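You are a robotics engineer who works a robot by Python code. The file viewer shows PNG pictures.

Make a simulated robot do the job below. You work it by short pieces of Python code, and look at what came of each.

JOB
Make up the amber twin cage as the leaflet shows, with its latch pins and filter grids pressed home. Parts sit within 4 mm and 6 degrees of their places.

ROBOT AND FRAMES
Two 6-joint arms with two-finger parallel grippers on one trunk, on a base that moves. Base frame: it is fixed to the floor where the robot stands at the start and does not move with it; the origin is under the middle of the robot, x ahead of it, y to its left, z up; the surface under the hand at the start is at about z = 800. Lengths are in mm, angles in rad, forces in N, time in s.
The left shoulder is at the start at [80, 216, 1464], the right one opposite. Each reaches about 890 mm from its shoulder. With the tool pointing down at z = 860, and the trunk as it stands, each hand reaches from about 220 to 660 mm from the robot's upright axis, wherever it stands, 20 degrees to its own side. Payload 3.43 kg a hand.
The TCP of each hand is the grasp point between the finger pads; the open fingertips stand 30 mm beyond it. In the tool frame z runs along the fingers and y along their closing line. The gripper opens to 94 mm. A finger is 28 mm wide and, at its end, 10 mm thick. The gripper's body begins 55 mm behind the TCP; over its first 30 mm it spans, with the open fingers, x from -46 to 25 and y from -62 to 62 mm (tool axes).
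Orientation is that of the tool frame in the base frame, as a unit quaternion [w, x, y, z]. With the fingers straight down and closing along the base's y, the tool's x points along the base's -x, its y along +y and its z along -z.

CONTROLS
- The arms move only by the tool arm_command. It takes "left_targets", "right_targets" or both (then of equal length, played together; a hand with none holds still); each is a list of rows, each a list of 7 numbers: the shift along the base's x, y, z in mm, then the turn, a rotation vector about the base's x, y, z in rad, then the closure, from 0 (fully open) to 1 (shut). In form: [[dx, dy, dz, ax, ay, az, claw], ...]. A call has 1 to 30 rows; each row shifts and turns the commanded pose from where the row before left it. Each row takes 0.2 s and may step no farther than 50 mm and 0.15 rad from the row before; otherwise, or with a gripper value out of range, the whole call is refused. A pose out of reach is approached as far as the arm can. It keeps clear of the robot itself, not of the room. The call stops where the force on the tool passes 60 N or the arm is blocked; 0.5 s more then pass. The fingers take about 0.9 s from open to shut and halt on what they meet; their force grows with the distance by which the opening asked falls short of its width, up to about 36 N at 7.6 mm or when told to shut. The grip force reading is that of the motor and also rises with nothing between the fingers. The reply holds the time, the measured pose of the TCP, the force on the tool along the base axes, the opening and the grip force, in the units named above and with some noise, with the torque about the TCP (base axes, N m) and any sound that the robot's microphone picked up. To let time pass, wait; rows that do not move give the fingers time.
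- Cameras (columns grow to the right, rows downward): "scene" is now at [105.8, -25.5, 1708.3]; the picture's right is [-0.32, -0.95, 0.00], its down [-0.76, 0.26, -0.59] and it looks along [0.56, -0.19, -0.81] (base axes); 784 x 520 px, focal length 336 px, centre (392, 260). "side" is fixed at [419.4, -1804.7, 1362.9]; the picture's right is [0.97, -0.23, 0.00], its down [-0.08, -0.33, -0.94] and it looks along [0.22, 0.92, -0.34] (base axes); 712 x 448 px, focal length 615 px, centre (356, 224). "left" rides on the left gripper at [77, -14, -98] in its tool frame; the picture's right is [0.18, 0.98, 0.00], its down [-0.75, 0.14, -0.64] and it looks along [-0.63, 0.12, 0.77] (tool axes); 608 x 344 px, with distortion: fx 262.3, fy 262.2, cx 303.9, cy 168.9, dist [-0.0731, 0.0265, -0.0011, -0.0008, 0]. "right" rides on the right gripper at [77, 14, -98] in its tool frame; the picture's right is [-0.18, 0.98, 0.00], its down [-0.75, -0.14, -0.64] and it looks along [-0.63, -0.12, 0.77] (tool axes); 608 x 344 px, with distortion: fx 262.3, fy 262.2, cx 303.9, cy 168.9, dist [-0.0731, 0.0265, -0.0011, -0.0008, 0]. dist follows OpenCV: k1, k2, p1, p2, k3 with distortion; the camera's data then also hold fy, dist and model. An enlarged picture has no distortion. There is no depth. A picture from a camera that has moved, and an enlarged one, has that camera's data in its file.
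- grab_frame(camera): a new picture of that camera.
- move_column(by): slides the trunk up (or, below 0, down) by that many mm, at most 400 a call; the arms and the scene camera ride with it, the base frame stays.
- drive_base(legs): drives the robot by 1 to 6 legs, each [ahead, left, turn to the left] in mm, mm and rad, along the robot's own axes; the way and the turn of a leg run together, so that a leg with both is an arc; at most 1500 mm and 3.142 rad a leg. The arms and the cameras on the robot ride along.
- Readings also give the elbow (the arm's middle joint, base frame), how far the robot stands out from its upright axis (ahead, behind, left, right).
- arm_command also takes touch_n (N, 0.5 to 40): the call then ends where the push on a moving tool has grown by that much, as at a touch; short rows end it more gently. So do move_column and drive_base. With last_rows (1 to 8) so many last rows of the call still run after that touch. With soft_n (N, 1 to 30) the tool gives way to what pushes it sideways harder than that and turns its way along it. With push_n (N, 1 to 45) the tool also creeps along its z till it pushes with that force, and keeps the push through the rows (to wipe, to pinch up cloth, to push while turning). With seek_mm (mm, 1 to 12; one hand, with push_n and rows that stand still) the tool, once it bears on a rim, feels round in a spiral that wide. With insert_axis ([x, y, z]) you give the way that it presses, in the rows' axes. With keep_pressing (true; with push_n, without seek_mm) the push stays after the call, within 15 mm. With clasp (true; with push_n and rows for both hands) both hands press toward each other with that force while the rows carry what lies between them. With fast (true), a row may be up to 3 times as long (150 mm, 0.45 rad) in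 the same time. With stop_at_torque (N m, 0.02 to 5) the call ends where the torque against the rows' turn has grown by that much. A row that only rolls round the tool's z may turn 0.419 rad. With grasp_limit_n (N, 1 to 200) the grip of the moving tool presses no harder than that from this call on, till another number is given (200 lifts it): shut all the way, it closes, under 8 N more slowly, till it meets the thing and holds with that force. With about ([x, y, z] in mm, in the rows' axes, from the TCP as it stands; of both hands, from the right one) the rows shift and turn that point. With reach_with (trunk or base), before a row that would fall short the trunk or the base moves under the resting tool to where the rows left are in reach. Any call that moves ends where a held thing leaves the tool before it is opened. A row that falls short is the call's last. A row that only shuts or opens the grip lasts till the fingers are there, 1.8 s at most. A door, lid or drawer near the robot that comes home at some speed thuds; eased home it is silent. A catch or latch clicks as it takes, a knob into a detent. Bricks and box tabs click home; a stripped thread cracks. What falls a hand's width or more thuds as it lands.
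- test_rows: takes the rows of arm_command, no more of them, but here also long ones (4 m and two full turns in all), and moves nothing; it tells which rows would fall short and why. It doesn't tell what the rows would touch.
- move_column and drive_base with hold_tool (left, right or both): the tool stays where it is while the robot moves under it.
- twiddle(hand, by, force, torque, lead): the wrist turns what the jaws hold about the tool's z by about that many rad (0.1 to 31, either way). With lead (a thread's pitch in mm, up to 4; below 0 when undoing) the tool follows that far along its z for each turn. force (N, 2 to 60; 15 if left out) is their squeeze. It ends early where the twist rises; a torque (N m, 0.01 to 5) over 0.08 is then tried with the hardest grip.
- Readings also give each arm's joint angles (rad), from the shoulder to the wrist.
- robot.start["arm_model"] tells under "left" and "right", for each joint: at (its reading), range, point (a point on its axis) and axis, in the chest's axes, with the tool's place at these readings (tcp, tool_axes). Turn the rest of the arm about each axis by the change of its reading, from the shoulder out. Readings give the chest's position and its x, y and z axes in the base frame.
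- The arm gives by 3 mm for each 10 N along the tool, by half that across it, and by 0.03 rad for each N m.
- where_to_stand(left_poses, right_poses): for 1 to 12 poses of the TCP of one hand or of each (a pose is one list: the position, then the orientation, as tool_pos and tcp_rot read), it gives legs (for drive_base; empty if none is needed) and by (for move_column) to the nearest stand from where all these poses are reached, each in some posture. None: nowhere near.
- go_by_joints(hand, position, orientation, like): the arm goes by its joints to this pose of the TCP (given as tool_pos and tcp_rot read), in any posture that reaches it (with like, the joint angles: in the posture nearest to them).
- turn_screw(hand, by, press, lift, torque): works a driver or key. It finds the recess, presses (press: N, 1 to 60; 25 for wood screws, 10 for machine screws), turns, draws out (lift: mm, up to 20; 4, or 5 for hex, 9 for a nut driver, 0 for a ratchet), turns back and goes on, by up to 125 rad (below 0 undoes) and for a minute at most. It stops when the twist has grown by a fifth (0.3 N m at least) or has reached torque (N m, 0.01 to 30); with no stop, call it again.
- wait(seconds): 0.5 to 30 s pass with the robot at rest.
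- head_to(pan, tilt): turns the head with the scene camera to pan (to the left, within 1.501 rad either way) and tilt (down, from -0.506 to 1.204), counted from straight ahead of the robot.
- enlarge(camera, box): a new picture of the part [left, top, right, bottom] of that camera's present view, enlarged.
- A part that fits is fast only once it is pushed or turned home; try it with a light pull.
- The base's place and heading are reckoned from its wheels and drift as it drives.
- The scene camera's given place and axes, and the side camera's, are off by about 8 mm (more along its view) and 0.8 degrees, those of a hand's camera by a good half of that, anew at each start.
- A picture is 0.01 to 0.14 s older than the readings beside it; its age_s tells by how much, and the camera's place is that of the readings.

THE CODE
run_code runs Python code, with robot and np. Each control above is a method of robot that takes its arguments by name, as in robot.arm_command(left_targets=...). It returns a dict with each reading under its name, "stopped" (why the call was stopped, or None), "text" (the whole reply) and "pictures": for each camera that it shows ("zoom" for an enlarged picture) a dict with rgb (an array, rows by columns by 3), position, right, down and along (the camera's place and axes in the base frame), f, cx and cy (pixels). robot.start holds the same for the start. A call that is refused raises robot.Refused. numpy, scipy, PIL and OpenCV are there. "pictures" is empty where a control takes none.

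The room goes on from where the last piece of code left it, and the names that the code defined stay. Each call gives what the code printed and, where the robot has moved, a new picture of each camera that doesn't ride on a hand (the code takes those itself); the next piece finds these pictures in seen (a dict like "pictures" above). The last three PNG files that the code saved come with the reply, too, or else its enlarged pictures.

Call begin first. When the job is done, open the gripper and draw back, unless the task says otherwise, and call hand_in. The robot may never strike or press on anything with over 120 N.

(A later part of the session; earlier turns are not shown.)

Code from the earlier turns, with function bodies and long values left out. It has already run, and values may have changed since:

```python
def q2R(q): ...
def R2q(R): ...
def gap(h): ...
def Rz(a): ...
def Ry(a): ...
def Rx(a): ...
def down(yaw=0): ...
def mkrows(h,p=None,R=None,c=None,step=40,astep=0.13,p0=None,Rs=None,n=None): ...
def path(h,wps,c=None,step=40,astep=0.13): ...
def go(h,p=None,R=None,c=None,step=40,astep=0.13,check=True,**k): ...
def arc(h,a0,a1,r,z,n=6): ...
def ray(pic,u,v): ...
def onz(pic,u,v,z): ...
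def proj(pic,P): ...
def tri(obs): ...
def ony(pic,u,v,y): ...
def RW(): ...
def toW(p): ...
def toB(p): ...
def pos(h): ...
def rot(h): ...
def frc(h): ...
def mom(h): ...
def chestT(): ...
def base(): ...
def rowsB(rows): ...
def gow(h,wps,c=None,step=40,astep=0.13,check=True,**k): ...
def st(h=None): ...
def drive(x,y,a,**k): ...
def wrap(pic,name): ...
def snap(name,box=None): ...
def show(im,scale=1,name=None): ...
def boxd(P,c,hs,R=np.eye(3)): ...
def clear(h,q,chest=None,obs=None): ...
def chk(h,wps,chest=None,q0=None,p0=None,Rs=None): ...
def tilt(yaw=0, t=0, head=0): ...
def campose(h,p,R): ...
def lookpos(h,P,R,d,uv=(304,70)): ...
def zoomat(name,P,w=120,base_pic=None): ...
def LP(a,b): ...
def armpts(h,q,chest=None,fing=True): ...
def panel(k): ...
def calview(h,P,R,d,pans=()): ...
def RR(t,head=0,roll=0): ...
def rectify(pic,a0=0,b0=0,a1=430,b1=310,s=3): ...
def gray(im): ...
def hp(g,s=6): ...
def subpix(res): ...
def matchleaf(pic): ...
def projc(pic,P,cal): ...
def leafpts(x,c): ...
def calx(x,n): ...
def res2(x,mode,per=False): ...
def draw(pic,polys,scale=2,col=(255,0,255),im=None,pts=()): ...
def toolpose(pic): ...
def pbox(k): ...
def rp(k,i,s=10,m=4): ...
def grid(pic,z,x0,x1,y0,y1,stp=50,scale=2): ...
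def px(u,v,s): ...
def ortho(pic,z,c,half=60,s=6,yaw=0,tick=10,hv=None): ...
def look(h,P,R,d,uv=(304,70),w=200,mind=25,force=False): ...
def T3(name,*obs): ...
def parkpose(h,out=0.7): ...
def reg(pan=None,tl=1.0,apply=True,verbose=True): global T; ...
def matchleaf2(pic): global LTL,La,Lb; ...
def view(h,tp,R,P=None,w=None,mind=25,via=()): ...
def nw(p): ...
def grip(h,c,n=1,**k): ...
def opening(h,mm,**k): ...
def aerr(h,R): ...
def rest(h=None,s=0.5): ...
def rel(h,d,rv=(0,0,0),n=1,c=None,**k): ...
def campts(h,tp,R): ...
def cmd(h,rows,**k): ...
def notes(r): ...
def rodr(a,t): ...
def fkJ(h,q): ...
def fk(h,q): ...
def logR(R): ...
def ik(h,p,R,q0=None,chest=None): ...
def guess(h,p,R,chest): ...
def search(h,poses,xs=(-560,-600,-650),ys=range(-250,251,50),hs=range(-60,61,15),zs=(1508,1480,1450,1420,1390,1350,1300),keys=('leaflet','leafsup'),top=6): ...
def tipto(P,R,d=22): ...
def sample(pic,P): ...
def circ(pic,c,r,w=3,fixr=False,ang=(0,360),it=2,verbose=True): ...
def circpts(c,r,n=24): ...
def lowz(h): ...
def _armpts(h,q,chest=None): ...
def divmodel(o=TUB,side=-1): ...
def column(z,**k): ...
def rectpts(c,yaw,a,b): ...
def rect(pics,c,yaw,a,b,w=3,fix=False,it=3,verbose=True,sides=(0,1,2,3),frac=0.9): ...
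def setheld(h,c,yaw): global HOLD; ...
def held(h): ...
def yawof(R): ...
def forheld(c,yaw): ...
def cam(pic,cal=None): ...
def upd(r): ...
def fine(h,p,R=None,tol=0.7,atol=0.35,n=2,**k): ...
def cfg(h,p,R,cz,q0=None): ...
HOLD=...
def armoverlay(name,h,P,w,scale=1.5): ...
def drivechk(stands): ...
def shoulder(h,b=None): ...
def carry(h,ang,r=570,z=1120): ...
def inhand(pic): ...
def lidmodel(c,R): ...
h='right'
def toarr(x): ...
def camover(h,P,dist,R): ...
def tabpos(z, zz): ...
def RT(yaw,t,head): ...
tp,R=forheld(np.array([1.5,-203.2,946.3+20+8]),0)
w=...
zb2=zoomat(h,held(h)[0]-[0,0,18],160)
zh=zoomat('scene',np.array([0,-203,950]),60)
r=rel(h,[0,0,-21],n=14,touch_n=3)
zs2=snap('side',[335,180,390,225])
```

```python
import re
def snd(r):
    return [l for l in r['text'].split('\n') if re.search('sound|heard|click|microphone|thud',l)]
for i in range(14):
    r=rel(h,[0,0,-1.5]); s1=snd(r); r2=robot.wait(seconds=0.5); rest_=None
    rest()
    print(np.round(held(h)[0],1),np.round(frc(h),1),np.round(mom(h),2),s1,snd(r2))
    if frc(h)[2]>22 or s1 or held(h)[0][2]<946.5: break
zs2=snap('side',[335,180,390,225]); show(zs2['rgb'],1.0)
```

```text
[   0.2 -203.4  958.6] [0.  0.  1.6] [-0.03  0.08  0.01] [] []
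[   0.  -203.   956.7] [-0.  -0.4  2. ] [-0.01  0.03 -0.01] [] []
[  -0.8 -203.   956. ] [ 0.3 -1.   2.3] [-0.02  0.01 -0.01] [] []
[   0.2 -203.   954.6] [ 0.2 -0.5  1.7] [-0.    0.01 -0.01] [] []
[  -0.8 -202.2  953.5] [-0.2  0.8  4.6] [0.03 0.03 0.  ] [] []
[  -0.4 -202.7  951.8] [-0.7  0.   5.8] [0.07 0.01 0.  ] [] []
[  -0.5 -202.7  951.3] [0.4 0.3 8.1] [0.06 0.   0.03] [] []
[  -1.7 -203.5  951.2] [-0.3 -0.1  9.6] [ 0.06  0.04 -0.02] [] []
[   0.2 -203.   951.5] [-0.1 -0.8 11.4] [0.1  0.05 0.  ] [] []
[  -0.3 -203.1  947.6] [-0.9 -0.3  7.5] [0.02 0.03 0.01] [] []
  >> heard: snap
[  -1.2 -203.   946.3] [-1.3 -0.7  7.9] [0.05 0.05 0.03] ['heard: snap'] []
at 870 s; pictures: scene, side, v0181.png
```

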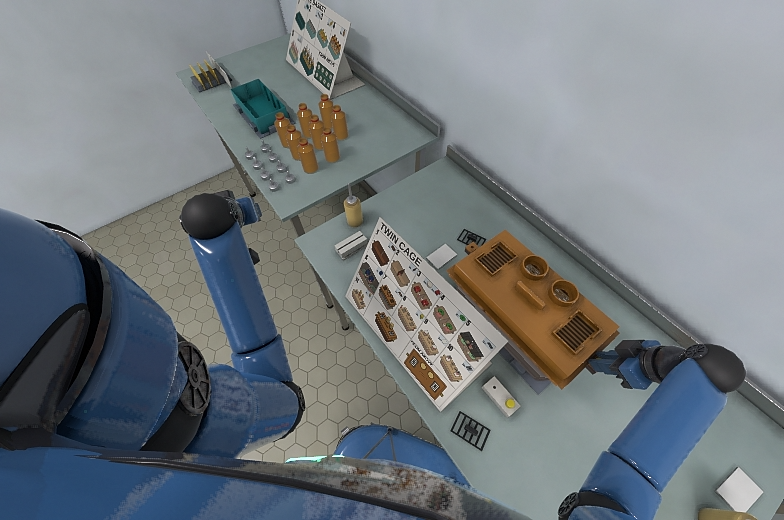

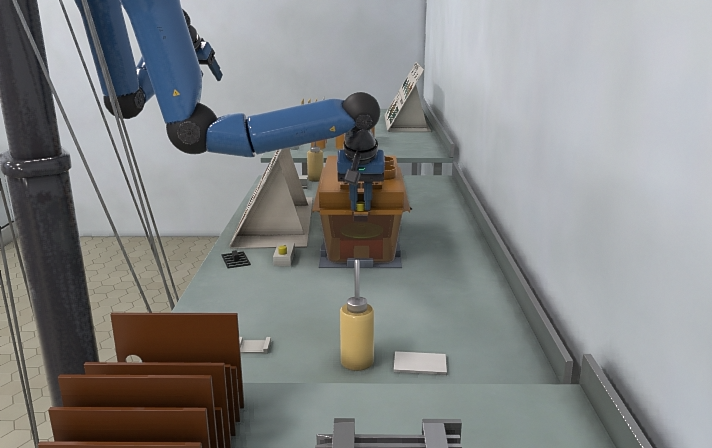

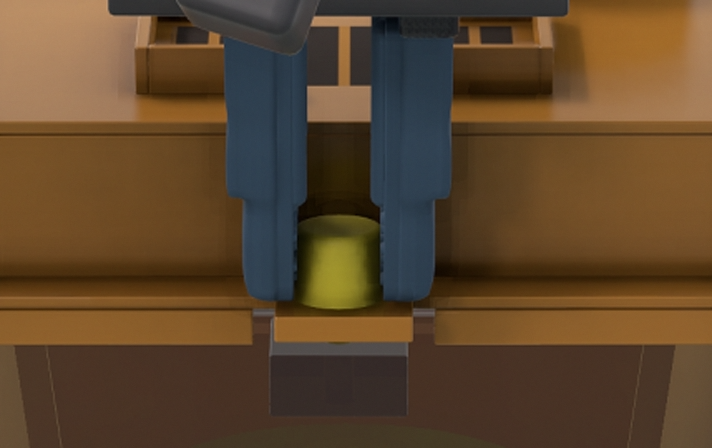

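```python
for i in range(2):
    r=rel(h,[0,0,-1.0]); rest(); print(np.round(held(h)[0],1),np.round(frc(h),1))
for i in range(8):
    r=rel(h,[0,0,1.0]); rest(); print(np.round(held(h)[0],1),np.round(frc(h),1))
    if frc(h)[2]<-3.5: break
zs2=snap('side',[335,180,390,225]); show(zs2['rgb'],1.0)
r=rel(h,[0,0,-2.2]); rest(); print(np.round(held(h)[0],1),np.round(frc(h),1))
opening(h,32); rel(h,[0,-12,30],touch_n=4); st(h)
zs2=snap('side',[335,180,390,225]); show(zs2['rgb'],1.0)
```

```text
[  -1.1 -202.6  946.2] [ 0.7 -1.5  8.2]
[  -1.2 -202.6  946.1] [ 0.  -1.9 11.9]
[  -1.1 -202.6  946.1] [ 0.4 -1.1  9.5]
[  -1.1 -202.6  946.1] [ 1.  -1.6  7.3]
[  -1.  -202.6  946. ] [ 0.5 -1.1  4.7]
[  -0.8 -203.   946.3] [-0.1  0.1  3.2]
[  -0.4 -202.6  946.2] [-0.8 -0.2  1.5]
[  -0.1 -202.3  946.6] [-0.6  0.2 -2.4]
[  -0.9 -202.7  946.1] [-1.2 -0.5 -5.3]
[  -1.1 -203.2  946.6] [ 0.2 -1.   1. ]
right p [  -0.1 -220.8 1010.6] z [-0.006  0.372 -0.928] yaw 90.2 F [0.4 0.4 0.5] M [ 0.02 -0.01 -0.03] gap 32.0 gf 0.0 j [ 0.5   0.08  0.    1.77  0.39 -1.81 -1.4 ]
stopped None t 880.5 base [-561.3 -186.8   33. ] chestz 1505.2
at 881 s; pictures: scene, side, v0182.png, v0183.png
```

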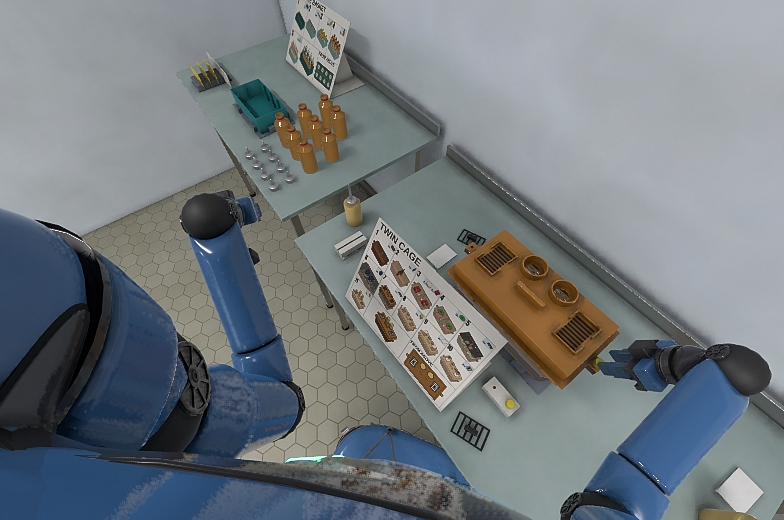

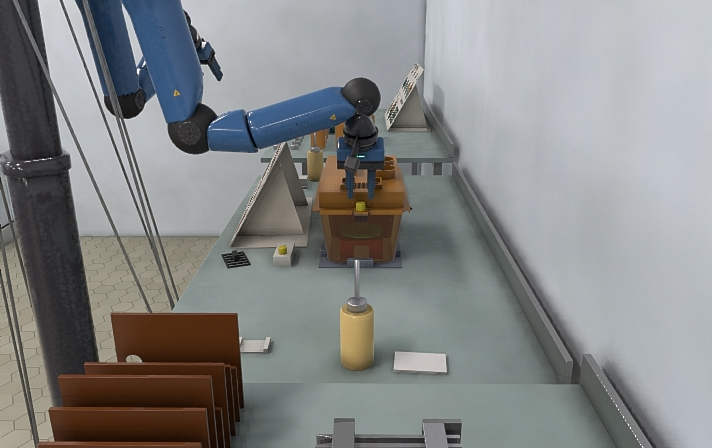

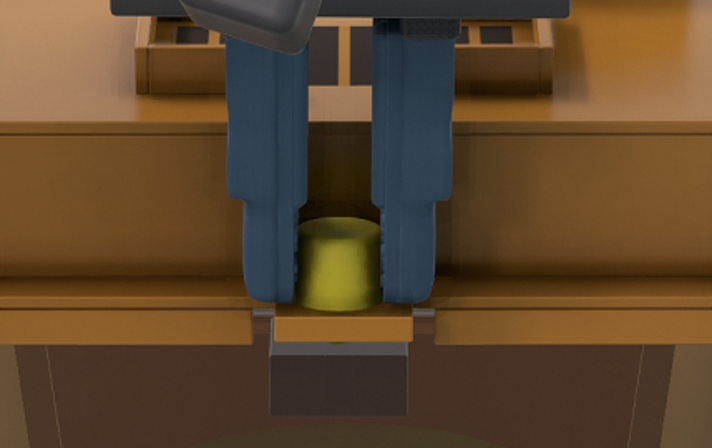

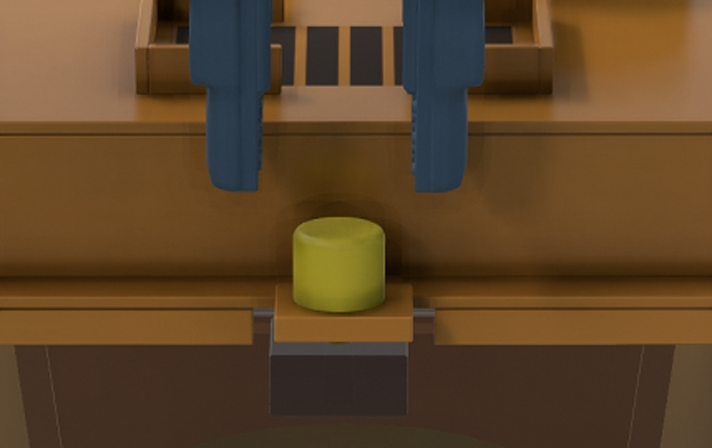

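```python
w=[(np.array([-20,-235,1015.]),R),(np.array([-110,-228,1015.]),R),(np.array([-172,-195,1000.]),tilt(90,15,90)),(np.array([-181.7,-160,920.]),down(90)),(np.array([-181.7,-150.4,885.]),down(90))]
print(chk(h,w))
gow(h,w); rest(); st(h)
PB=np.array([-181.7,-150.4,840.])
za3=zoomat(h,PB,200)
cc=circ(za3,PB-[0,0,1.2],9.6,w=1.5,ang=(0,180))
show(ortho(za3,838.8,[-182,-150],half=25,s=14,tick=5))
```

```text
(0.0, {'leaflet': 40, 'table': 53, 'tub': 14, 'top': -4}, array([-0.14, -0.24,  0.  ,  1.76,  0.  , -1.51, -0.86]))
right p [-182.  -149.5  885.7] z [ 0.002 -0.001 -1.   ] yaw 90.1 F [ 0.1  0.  -0.1] M [ 0.01  0.03 -0.01] gap 32.0 gf 0.0 j [-0.14 -0.24  0.    1.76 -0.   -1.52 -0.85]
stopped None t 883.5 base [-561.3 -186.8   33. ] chestz 1505.2
circ [-181.44 -149.93  838.8 ] r 9.78 inl 72
at 883 s; pictures: scene, side, v0184.png
```

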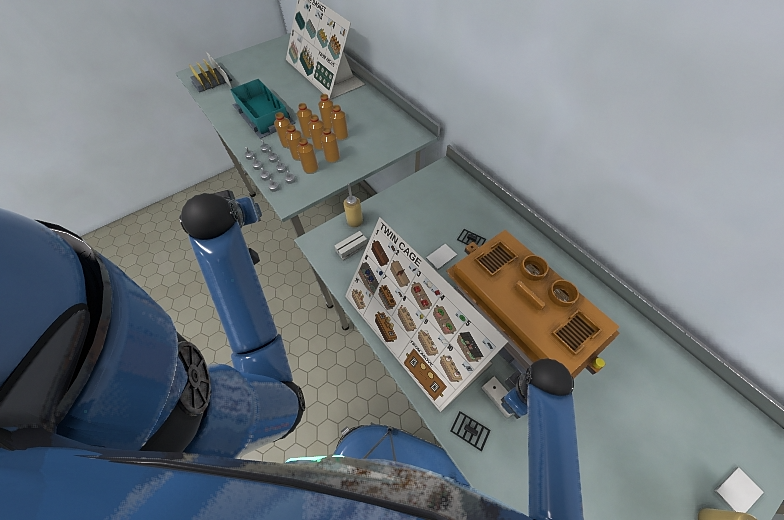

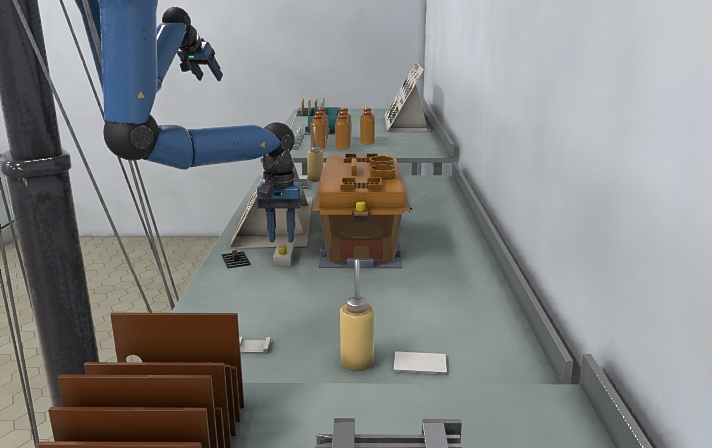

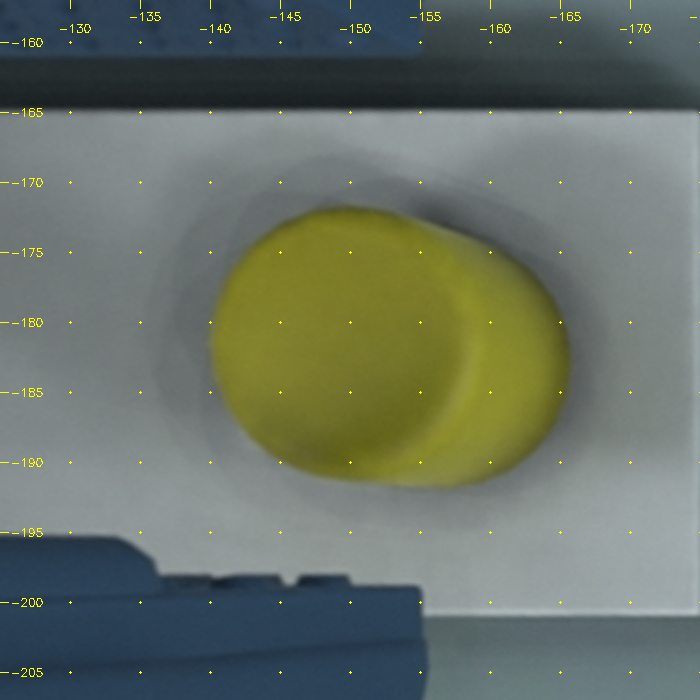

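```python
rel(h,[1.1,-0.2,-28.3],n=2,touch_n=4); rest(); st(h)
grip(h,1,grasp_limit_n=200); rest(); st(h)
setheld(h,np.array([-181.45,-149.95,824.]),0)
r=rel(h,[0,0,10],n=2,touch_n=8); r=rel(h,[0,0,25],n=2,touch_n=8); rest(); st(h)
zs3=snap('side',[255,215,315,265]); show(zs3['rgb'])
zb1=zoomat(h,held(h)[0],160); show(zb1['rgb'],1.5)
c,Rh=held(h); print(c)
for cz in (1505,1480): print(cz,[cfg(h,np.array([0,203,z_]),down(-90),cz) for z_ in (979,1020)])
```

```text
right p [-179.8 -149.8  857.6] z [ 0.003  0.    -1.   ] yaw 90.0 F [ 0.2 -0.9  1.3] M [ 0.01 -0.01  0.01] gap 32.0 gf 0.0 j [-0.14 -0.22  0.    1.66 -0.   -1.43 -0.85]
stopped None t 885.5 base [-561.3 -186.8   33. ] chestz 1505.2
right p [-179.9 -149.8  857.1] z [ 0.001  0.002 -1.   ] yaw 90.0 F [-0.7  0.  -0.1] M [-0.    0.01  0.03] gap 18.1 gf 35.8 j [-0.14 -0.22  0.    1.65 -0.   -1.43 -0.85]
stopped None t 887.0 base [-561.3 -186.8   33. ] chestz 1505.2
held [ 0.21  1.61 33.12]
right p [-179.9 -149.9  891.9] z [ 0.001  0.002 -1.   ] yaw 90.0 F [-0.1  0.5  0. ] M [ 0.05 -0.03 -0.05] gap 18.1 gf 36.2 j [-0.14 -0.24  0.    1.78 -0.   -1.54 -0.85]
stopped None t 889.6 base [-561.3 -186.8   33. ] chestz 1505.2
[-181.45662908 -150.03860722  858.7739368 ]
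1505 [(52.3, array([-0.37,  1.01,  0.  ,  0.2 ,  0.  , -1.2 ,  2.52]), {'tub': 21, 'top': -27}), (21.4, array([-0.37,  1.22,  0.  ,  0.2 ,  0.  , -1.09,  2.52]), {})]
1480 [(76.3, array([-0.37,  0.88,  0.  ,  0.54,  0.  , -1.39,  2.52]), {'tub': 17, 'top': -23}), (190.0, array([-0.37,  1.19,  0.  ,  0.2 ,  0.  , -1.24,  2.52]), {'top': 58})]
at 890 s; pictures: scene, side, v0185.png, v0186.png
```

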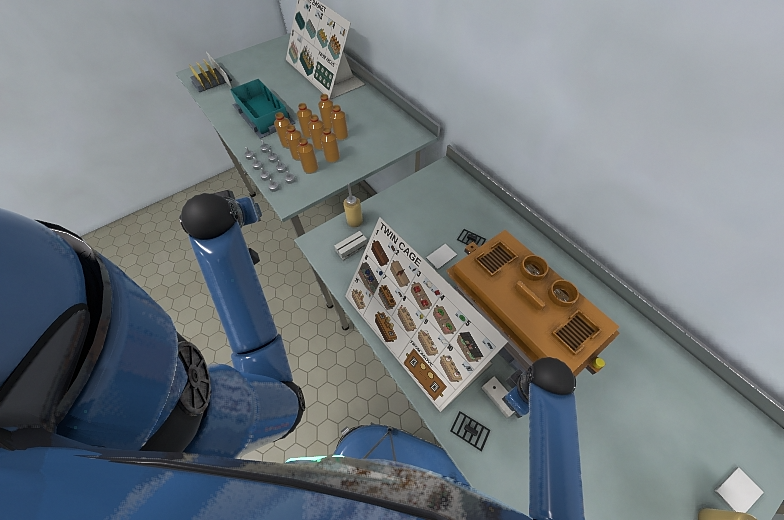

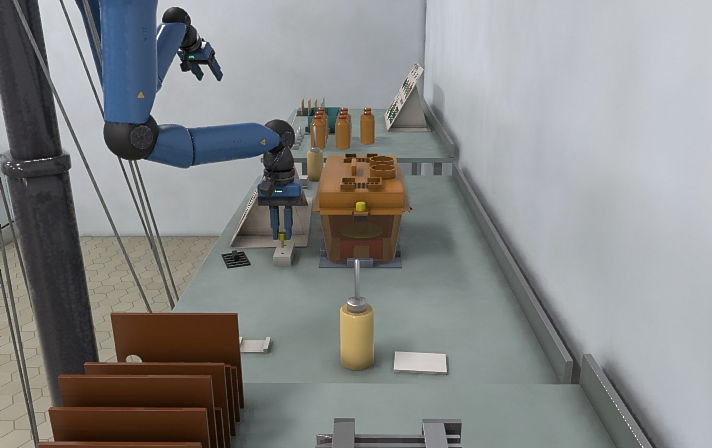

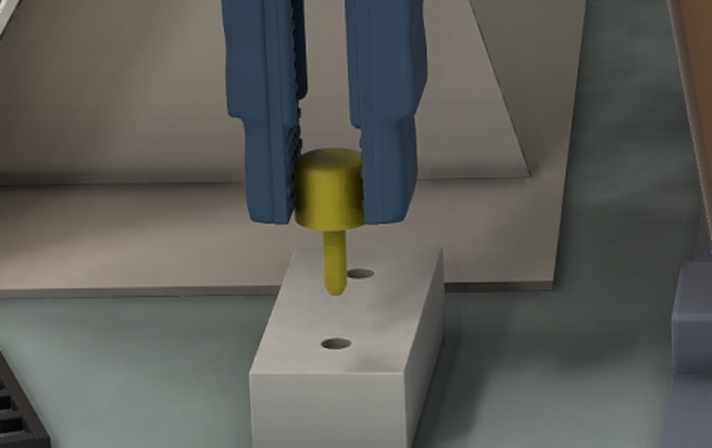

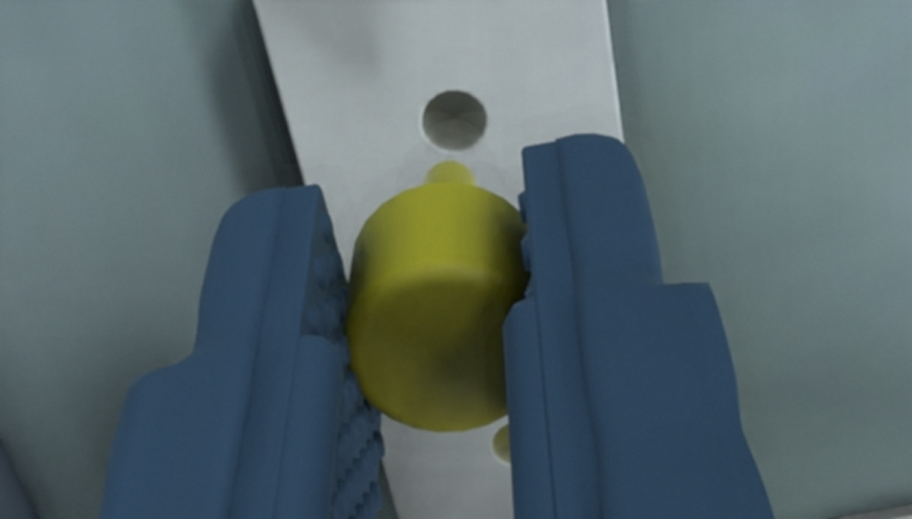

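```python
ph=onz(zb1,*px(454,120,1.5),824); print(ph, rot(h).T@(ph-pos(h)))
HOLD['t']=np.array([0.1,1.1,33.1])
w=[(np.array([-180,-175,930.]),down(90)),(np.array([-172,-190,1020.]),down(90)),(np.array([-110,-228,1030.]),down(60)),(np.array([40,-270,1060.]),down(0)),(np.array([120,-270,1100.]),down(0))]
print(chk(h,w))
gow(h,w); st(h)
print(drivechk([(-560,-70,27)]))
```

```text
[-181.18050656 -149.96577469  824.        ] [ 0.19236841  1.37812146 67.89251631]
(6.6, {'leaflet': 52, 'tub': 14, 'top': 2}, array([ 0.47,  0.48,  0.  ,  1.53,  0.  , -2.01,  0.11]))
Traceback (most recent call last):
  File "code161", line 5, in <module>
    gow(h,w); st(h)
    ~~~^^^^^
  File "code11", line 35, in gow
    if 'fall short' in t: raise Exception(t)
                          ^^^^^^^^^^^^^^^^^^
Exception: right hand would fall short: row 15, 21 (row 15: joint 5 at its end (1 is at the shoulder); short by 18.0 mm and 0.122 rad; no clear posture reaches the last pose from here; it does with the base 0.0 mm ahead and 100.0 to the left; it does with the tool turned by [0.262, -0.052, 0.0] rad about the base axes; with reach_with the robot looks for a place from which the rows are in reach)
at 890 s; pictures: scene, side
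```

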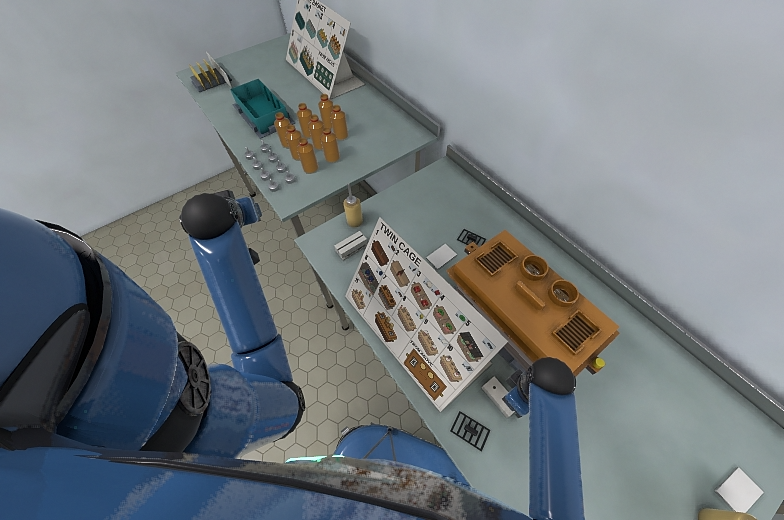

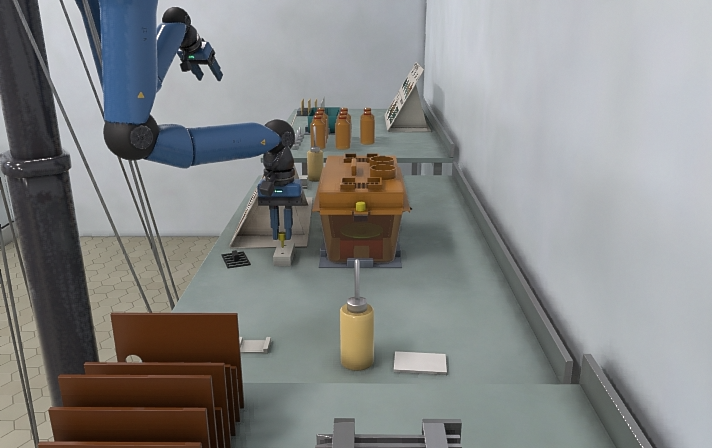

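```python
pp,RRp=parkpose(h)
w=[(np.array([-180,-175,930.]),down(90)),(np.array([-172,-195,1005.]),down(90)),(np.array([-90,-265,1015.]),down(50)),(np.array([20,-330,1030.]),down(0)),(pp,RRp)]
print(chk(h,w))
gow(h,w); st(h)
print(drivechk([(-560,-70,27)]))
```

```text
(0.0, {'leaflet': 52, 'tub': 13, 'top': 2}, array([ 0.7 ,  0.05,  0.  ,  2.25,  0.  , -1.55, -0.  ]))
right p [  72.4 -380.2 1179.2] z [ 0.676 -0.086 -0.732] yaw -7.1 F [ 0.1  0.1 -0.2] M [0. 0. 0.] gap 18.1 gf 37.0 j [ 0.7   0.05  0.    2.25 -0.   -1.55 -0.  ]
stopped None t 894.6 base [-561.3 -186.8   33. ] chestz 1505.2
{}
at 895 s; pictures: scene, side
```

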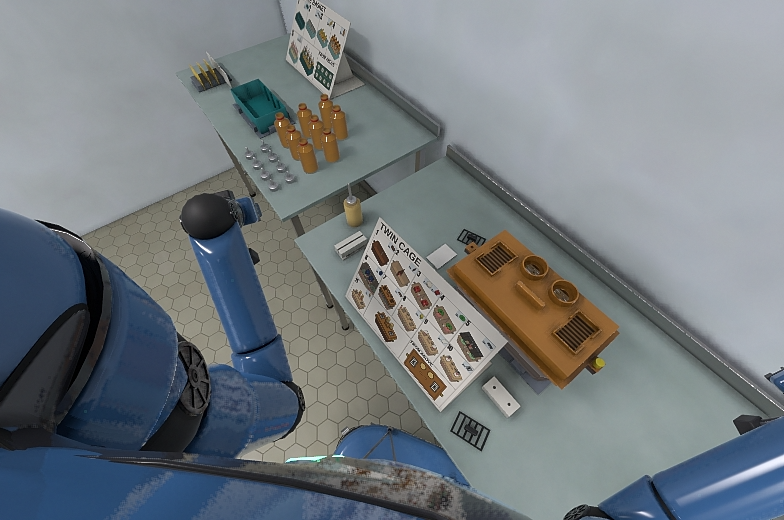

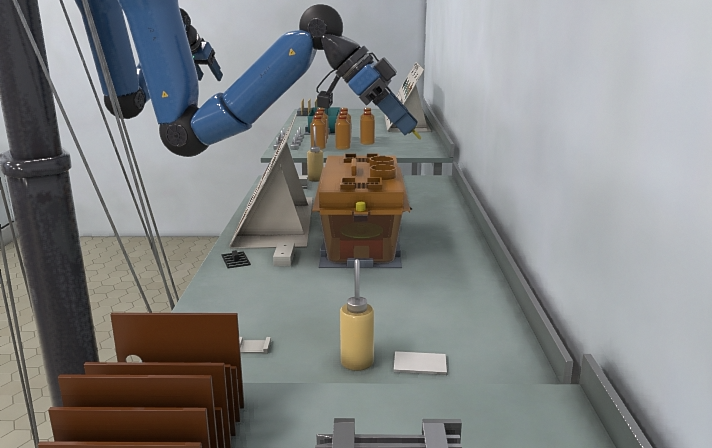

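```python
drive(-565,-70,27); reg(); 
w=[(np.array([90,-80,1100.]),tilt(-30,10,10)),(np.array([20,120,1085.]),down(-70)),(np.array([0,215,1060.]),down(-90)),(np.array([-0.5,203,1012.]),down(-90))]
print(chk(h,w)); print(chk(h,w+[(np.array([-0.5,203,975.]),down(-90))]))
```

```text
drove [-566.4  -65.    26.7] None
reg n 234 shift [ 1.08 -0.18 -0.17] rms 0.12
(0.0, {'tub': 40, 'top': -1}, array([-0.35,  0.73,  0.  ,  0.83, -0.  , -1.56,  2.39]))
(0.0, {'tub': 8, 'top': -1}, array([-0.35,  0.77,  0.  ,  0.63, -0.  , -1.4 ,  2.39]))
at 898 s; pictures: scene, side, 1538_zoom.png
```

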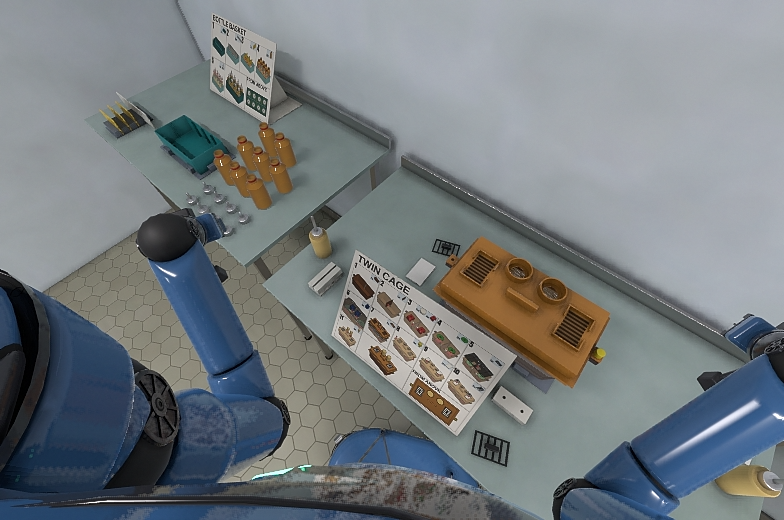

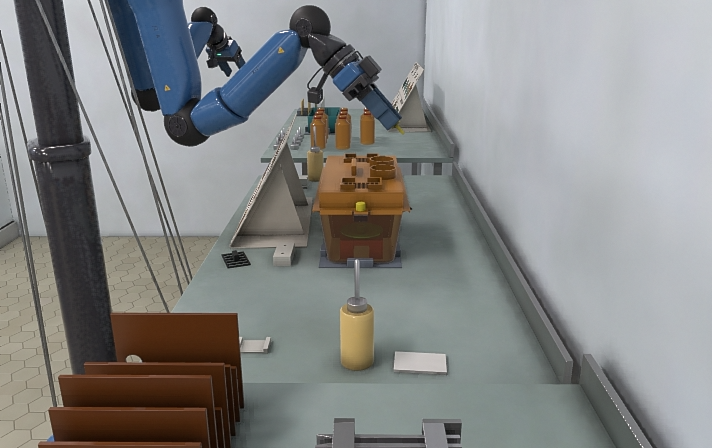

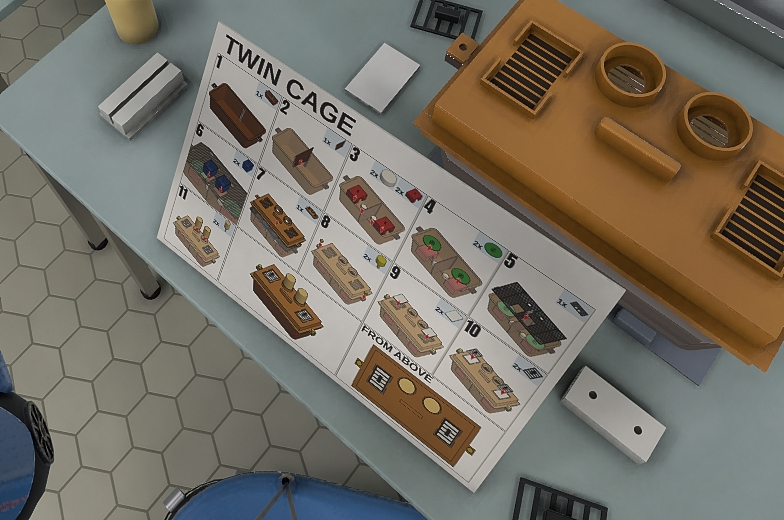

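```python
gow(h,w); rest(); st(h); print(held(h)[0])
zb2=zoomat(h,held(h)[0]-[0,0,22],160); show(zb2['rgb'],1.5)
show(ortho(zb2,946.3,[0,202.6],half=25,s=14,tick=5))
cc=circ(zb2,np.array([-0.5,203,946.3]),4.6,w=1.5)
```

```text
right p [  -1.3  202.2 1011.3] z [ 0.    -0.003 -1.   ] yaw -89.9 F [ 0.8  0.3 -0.3] M [0.02 0.   0.05] gap 18.1 gf 36.3 j [-0.35  0.72  0.    0.83 -0.   -1.56  2.39]
stopped None t 903.2 base [-563.7  -68.4   27.3] chestz 1504.3
[ -0.19014127 202.19977396 978.18701993]
circ [ -0.31 201.92 946.3 ] r 4.58 inl 58
at 903 s; pictures: scene, side, v0187.png, v0188.png
```

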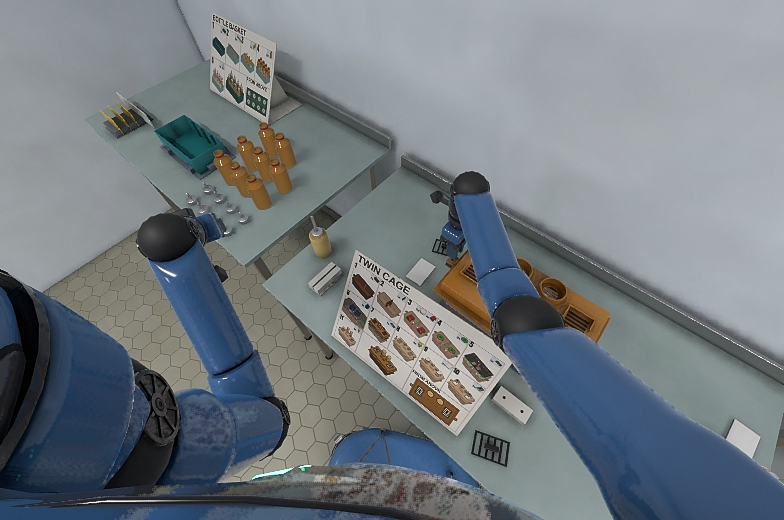

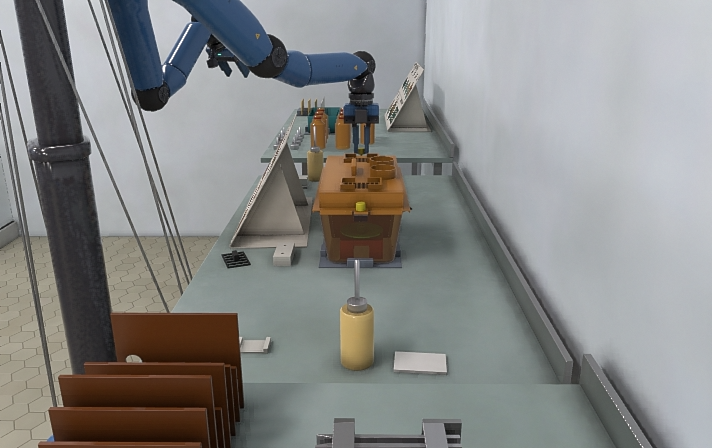

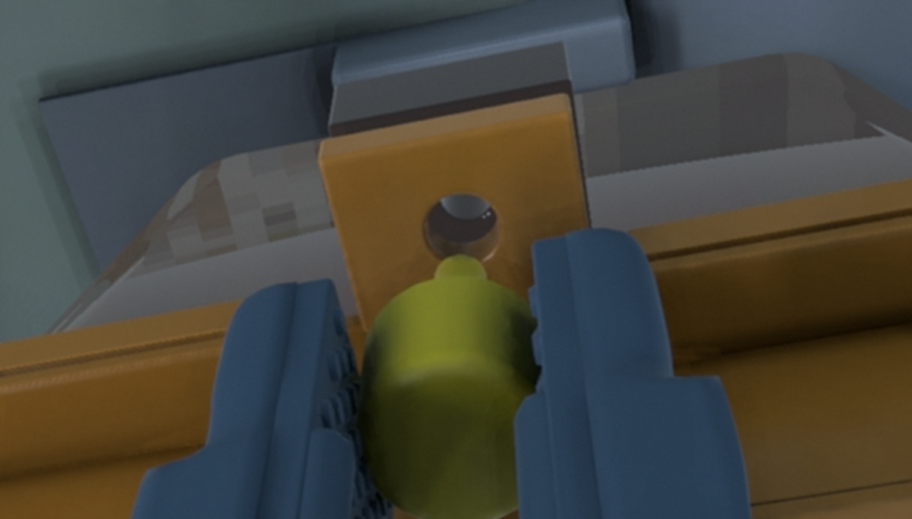

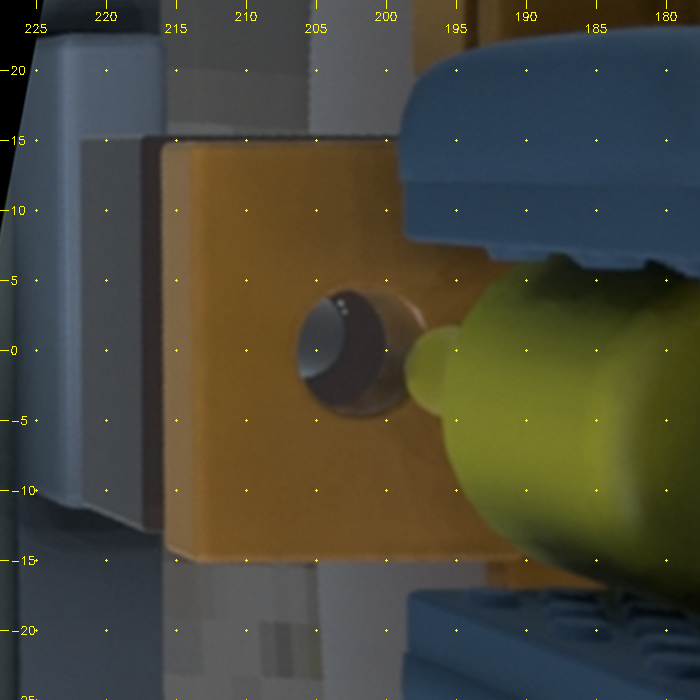

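```python
rel(h,[0.6,0.1,-9]); rest(); print(held(h)[0])
zb2=zoomat(h,held(h)[0]-[0,0,22],160)
show(ortho(zb2,946.3,[0,202.6],half=25,s=14,tick=5))
r=rel(h,[0,0,-15],n=10,touch_n=3); rest(); st(h); print(held(h)[0])
```

```text
[  0.4311331  203.66163198 968.43847762]
  >> stopped in row 8 (right hand): the force on the tool changed by as much as was asked; 
right p [ -0.5 203.7 993.6] z [ 0.001 -0.008 -1.   ] yaw -89.9 F [ 0.2 -3.4  0.5] M [-0.22 -0.06  0.01] gap 18.1 gf 36.6 j [-0.36  0.75  0.    0.72 -0.01 -1.48  2.4 ]
stopped None t 907.6 base [-563.8  -68.4   27.3] chestz 1504.5
[  0.60524896 203.56262404 960.52701195]
at 908 s; pictures: scene, side, v0189.png
```

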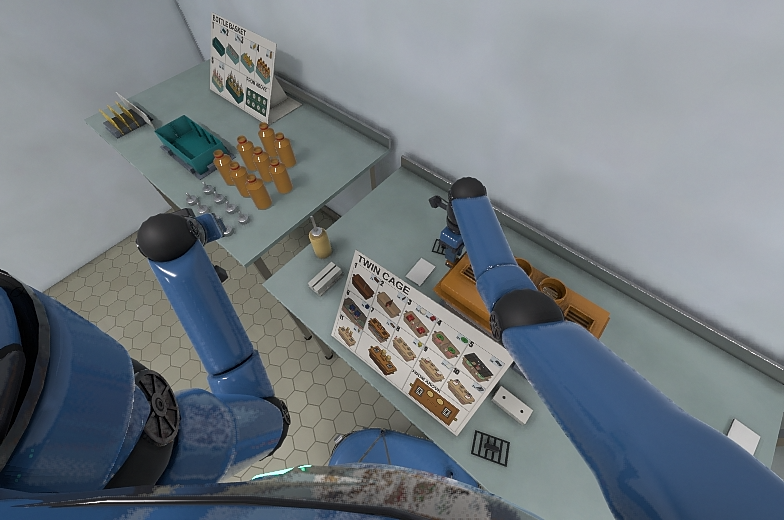

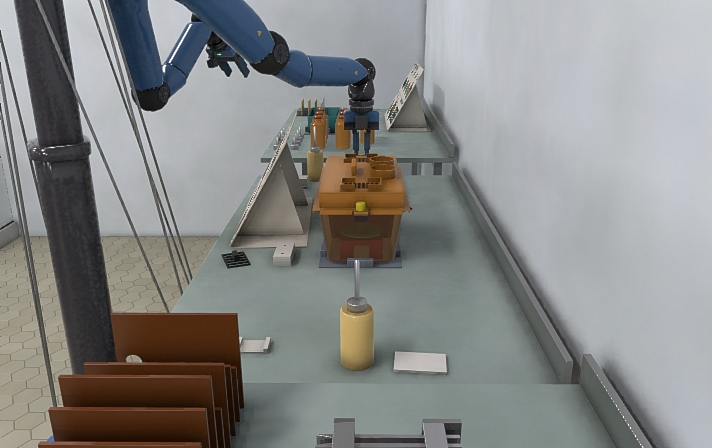

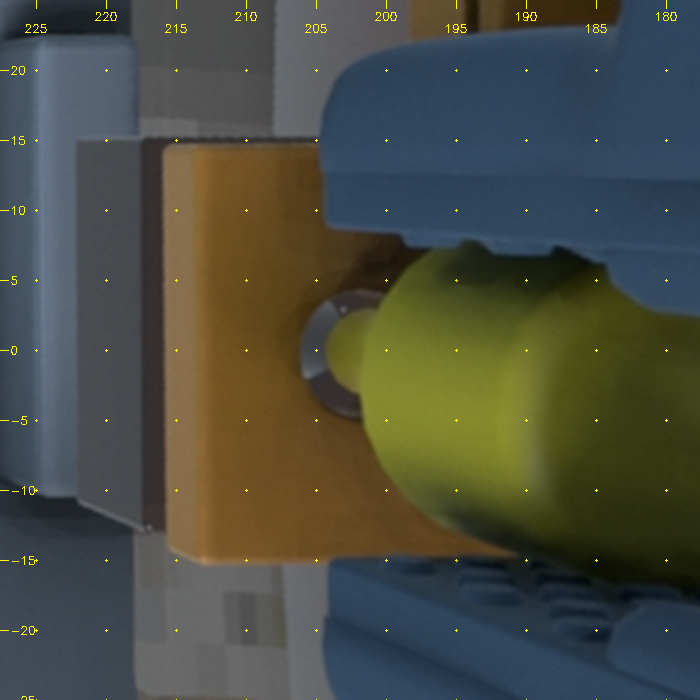

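```python
rel(h,[0,-1.2,0]); rest(); st(h)
def presspin(h,zend,fmax=20,n=20,dz=1.5,k=0.25):
    heard=[]
    for i in range(n):
        f=frc(h); d=np.clip(np.where(np.abs(f[:2])>1.2,f[:2]*k,0),-0.7,0.7)
        r=rel(h,[d[0],d[1],-dz]); s1=snd(r); rest(); heard+=s1
        print(np.round(held(h)[0],1),np.round(frc(h),1),np.round(mom(h),2),s1)
        if frc(h)[2]>fmax or s1: break
    return heard
presspin(h,946.3)
```

```text
right p [ -0.4 203.4 993.9] z [ 0.001 -0.006 -1.   ] yaw -89.8 F [ 1.5 -1.8 -0.6] M [-0.11 -0.07 -0.02] gap 18.1 gf 35.8 j [-0.35  0.74  0.    0.74 -0.01 -1.49  2.4 ]
stopped None t 908.5 base [-563.7  -68.4   27.3] chestz 1504.5
[  0.9 203.1 961. ] [ 0.1 -0.9  2.8] [-0.02 -0.01 -0.02] []
[  1.4 203.1 961.1] [-0.1 -1.5  4.1] [-0.04  0.    0.  ] []
[  0.7 203.2 958.6] [-0.5 -0.1  2.3] [-0.05 -0.05  0.04] []
[  1.2 203.  956.6] [-0.2 -1.3  2.5] [-0.05 -0.01 -0.01] []
[  0.7 203.3 955.3] [-0.3 -0.3  2.6] [-0.03  0.04  0.02] []
[  1.2 203.5 954.9] [-0.3 -1.   2.9] [-0.04  0.03 -0.05] []
[  1.8 204.3 953.1] [1.1 0.8 5.8] [0.04 0.02 0.  ] []
[  2.4 203.3 952.9] [-1.5 -1.5  7.1] [-0.01  0.01  0.01] []
[  1.4 203.7 952. ] [-1.3 -0.2  9.7] [0.06 0.06 0.01] []
[  1.3 203.9 951.8] [-0.5 -1.9 10. ] [-0.02  0.05  0.01] []
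[  1.3 203.4 947.7] [-0.7  0.2  7.4] [ 0.04  0.04 -0.03] []
  >> heard: snap
[  1.7 203.  947.7] [-0.5  1.5  8.5] [0.07 0.04 0.  ] ['heard: snap']
at 920 s; pictures: scene, side
```

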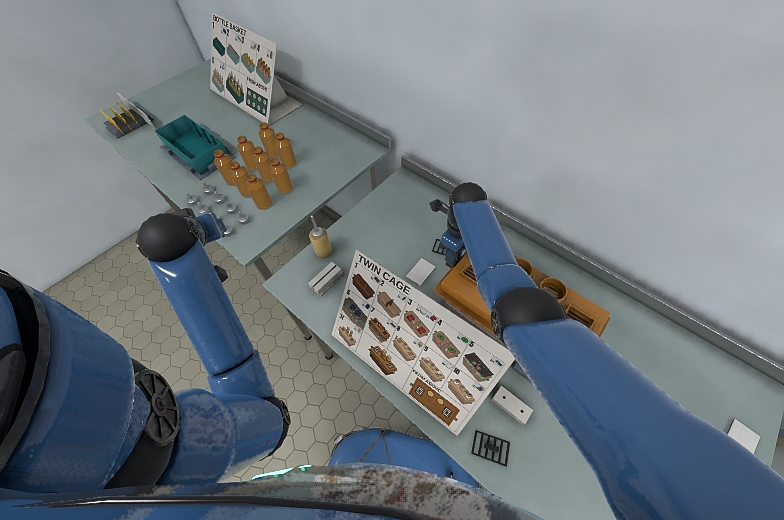

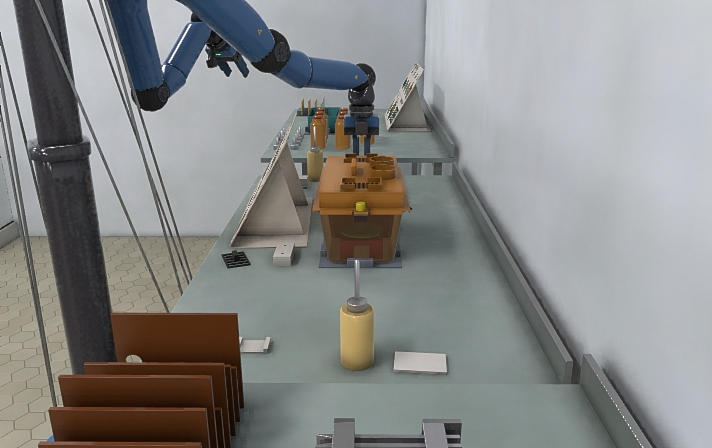

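```python
for i in range(3):
    r=rel(h,[0,0,-1.0]); rest(); print(np.round(held(h)[0],1),np.round(frc(h),1))
    if frc(h)[2]>13: break
for i in range(10):
    r=rel(h,[0,0,1.0]); rest(); print(np.round(held(h)[0],1),np.round(frc(h),1))
    if frc(h)[2]<-3.0: break
r=rel(h,[0,0,-2.0]); rest(); print(np.round(held(h)[0],1),np.round(frc(h),1))
opening(h,32); rel(h,[0,0,30],touch_n=4); st(h)
zb2=zoomat(h,np.array([0,203,950]),160); show(zb2['rgb'],1.5)
```

```text
[  1.6 203.  947.4] [-1.1  0.4  9.9]
[  1.6 203.  947.4] [-0.8 -0.7 10. ]
[  1.7 203.  947.3] [ 0.9 -0.7 11.7]
[  1.7 203.  947.3] [-0.6  0.9  9.4]
[  1.7 203.  947.3] [2.  0.3 8.7]
[  1.6 202.9 947.3] [0.9 0.5 7.6]
[  1.6 203.  947.3] [ 1.7 -0.1  4.4]
[  1.2 203.  946.9] [2.2 1.6 2.6]
[  1.2 203.  947. ] [2.3 0.8 1.2]
[  0.3 203.5 946.6] [ 2.5  1.8 -1. ]
[  0.3 203.4 946.5] [ 1.8  2.5 -1.6]
[ -0.7 202.  947.3] [-0.3  2.  -3.3]
[ -0.6 201.7 946.8] [-0.8 -0.1 -1.9]
right p [  -0.7  201.  1010.3] z [-0.001 -0.002 -1.   ] yaw -89.9 F [0.6 0.2 0.4] M [-0.01 -0.   -0.01] gap 32.1 gf 0.1 j [-0.35  0.72  0.    0.84  0.   -1.56  2.39]
stopped None t 934.8 base [-563.8  -68.4   27.3] chestz 1504.1
at 935 s; pictures: scene, side, v0190.png
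```

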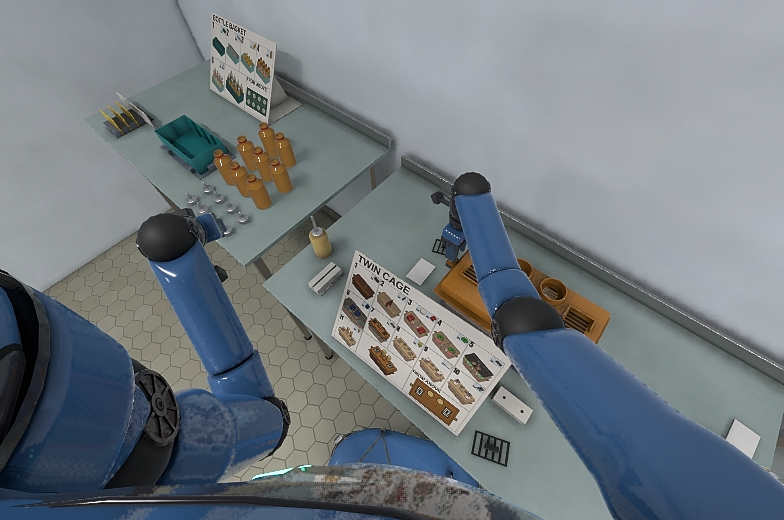

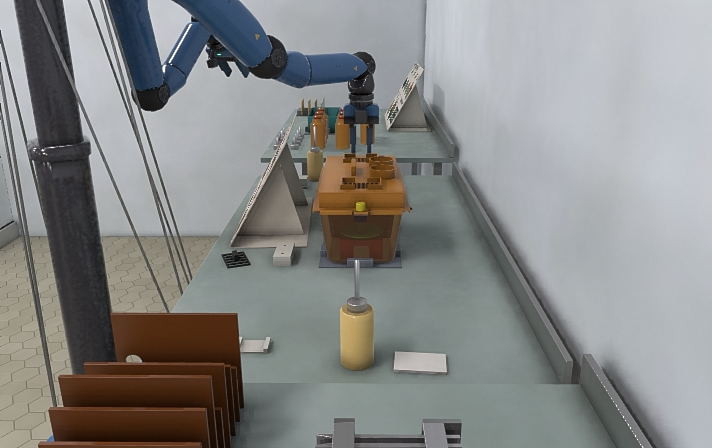

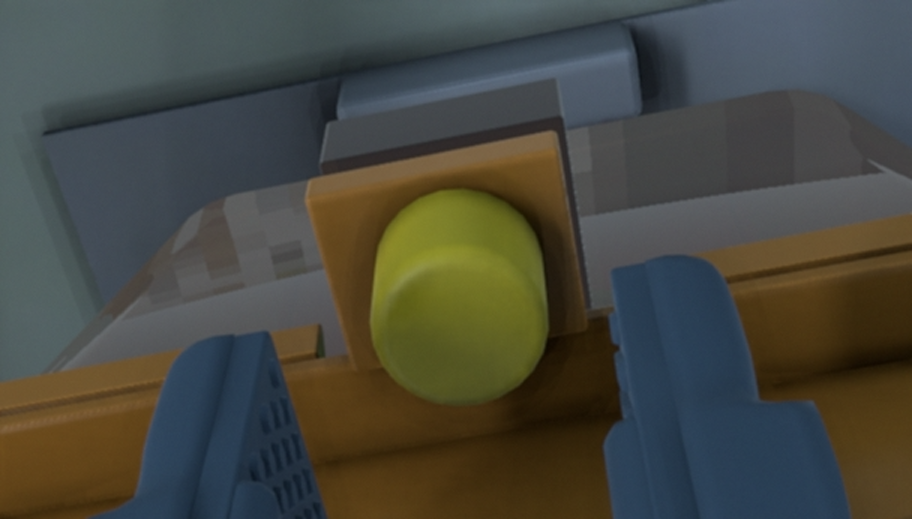

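```python
opening(h,94)
gow(h,[(np.array([-1,201,1040.]),down(-90)),(np.array([-14,150,1045.]),down(-90))]); rest(); st(h)
s1=zoomat(h,np.array([0,126,985]),300); show(s1['rgb'],2)
gow(h,[(np.array([-14,90,1055.]),down(-90))]); rest(); st(h)
s2=zoomat(h,np.array([0,126,985]),300); show(s2['rgb'],2)
```

```text
right p [ -14.1  150.2 1044.4] z [ 0.  0. -1.] yaw -90.0 F [ 0.6 -0.7 -0.1] M [0.01 0.01 0.04] gap 93.7 gf 0.1 j [-0.3   0.55  0.    1.25  0.   -1.8   2.34]
stopped None t 937.7 base [-563.8  -68.4   27.3] chestz 1504.2
right p [ -14.9   89.7 1054.6] z [ 0.001  0.002 -1.   ] yaw -90.0 F [ 1.1 -0.4  0.2] M [0.01 0.03 0.  ] gap 93.7 gf 0.1 j [-0.22  0.43  0.    1.48  0.   -1.9   2.26]
stopped None t 939.1 base [-563.8  -68.5   27.3] chestz 1504.5
at 939 s; pictures: scene, side, v0191.png, v0192.png
```

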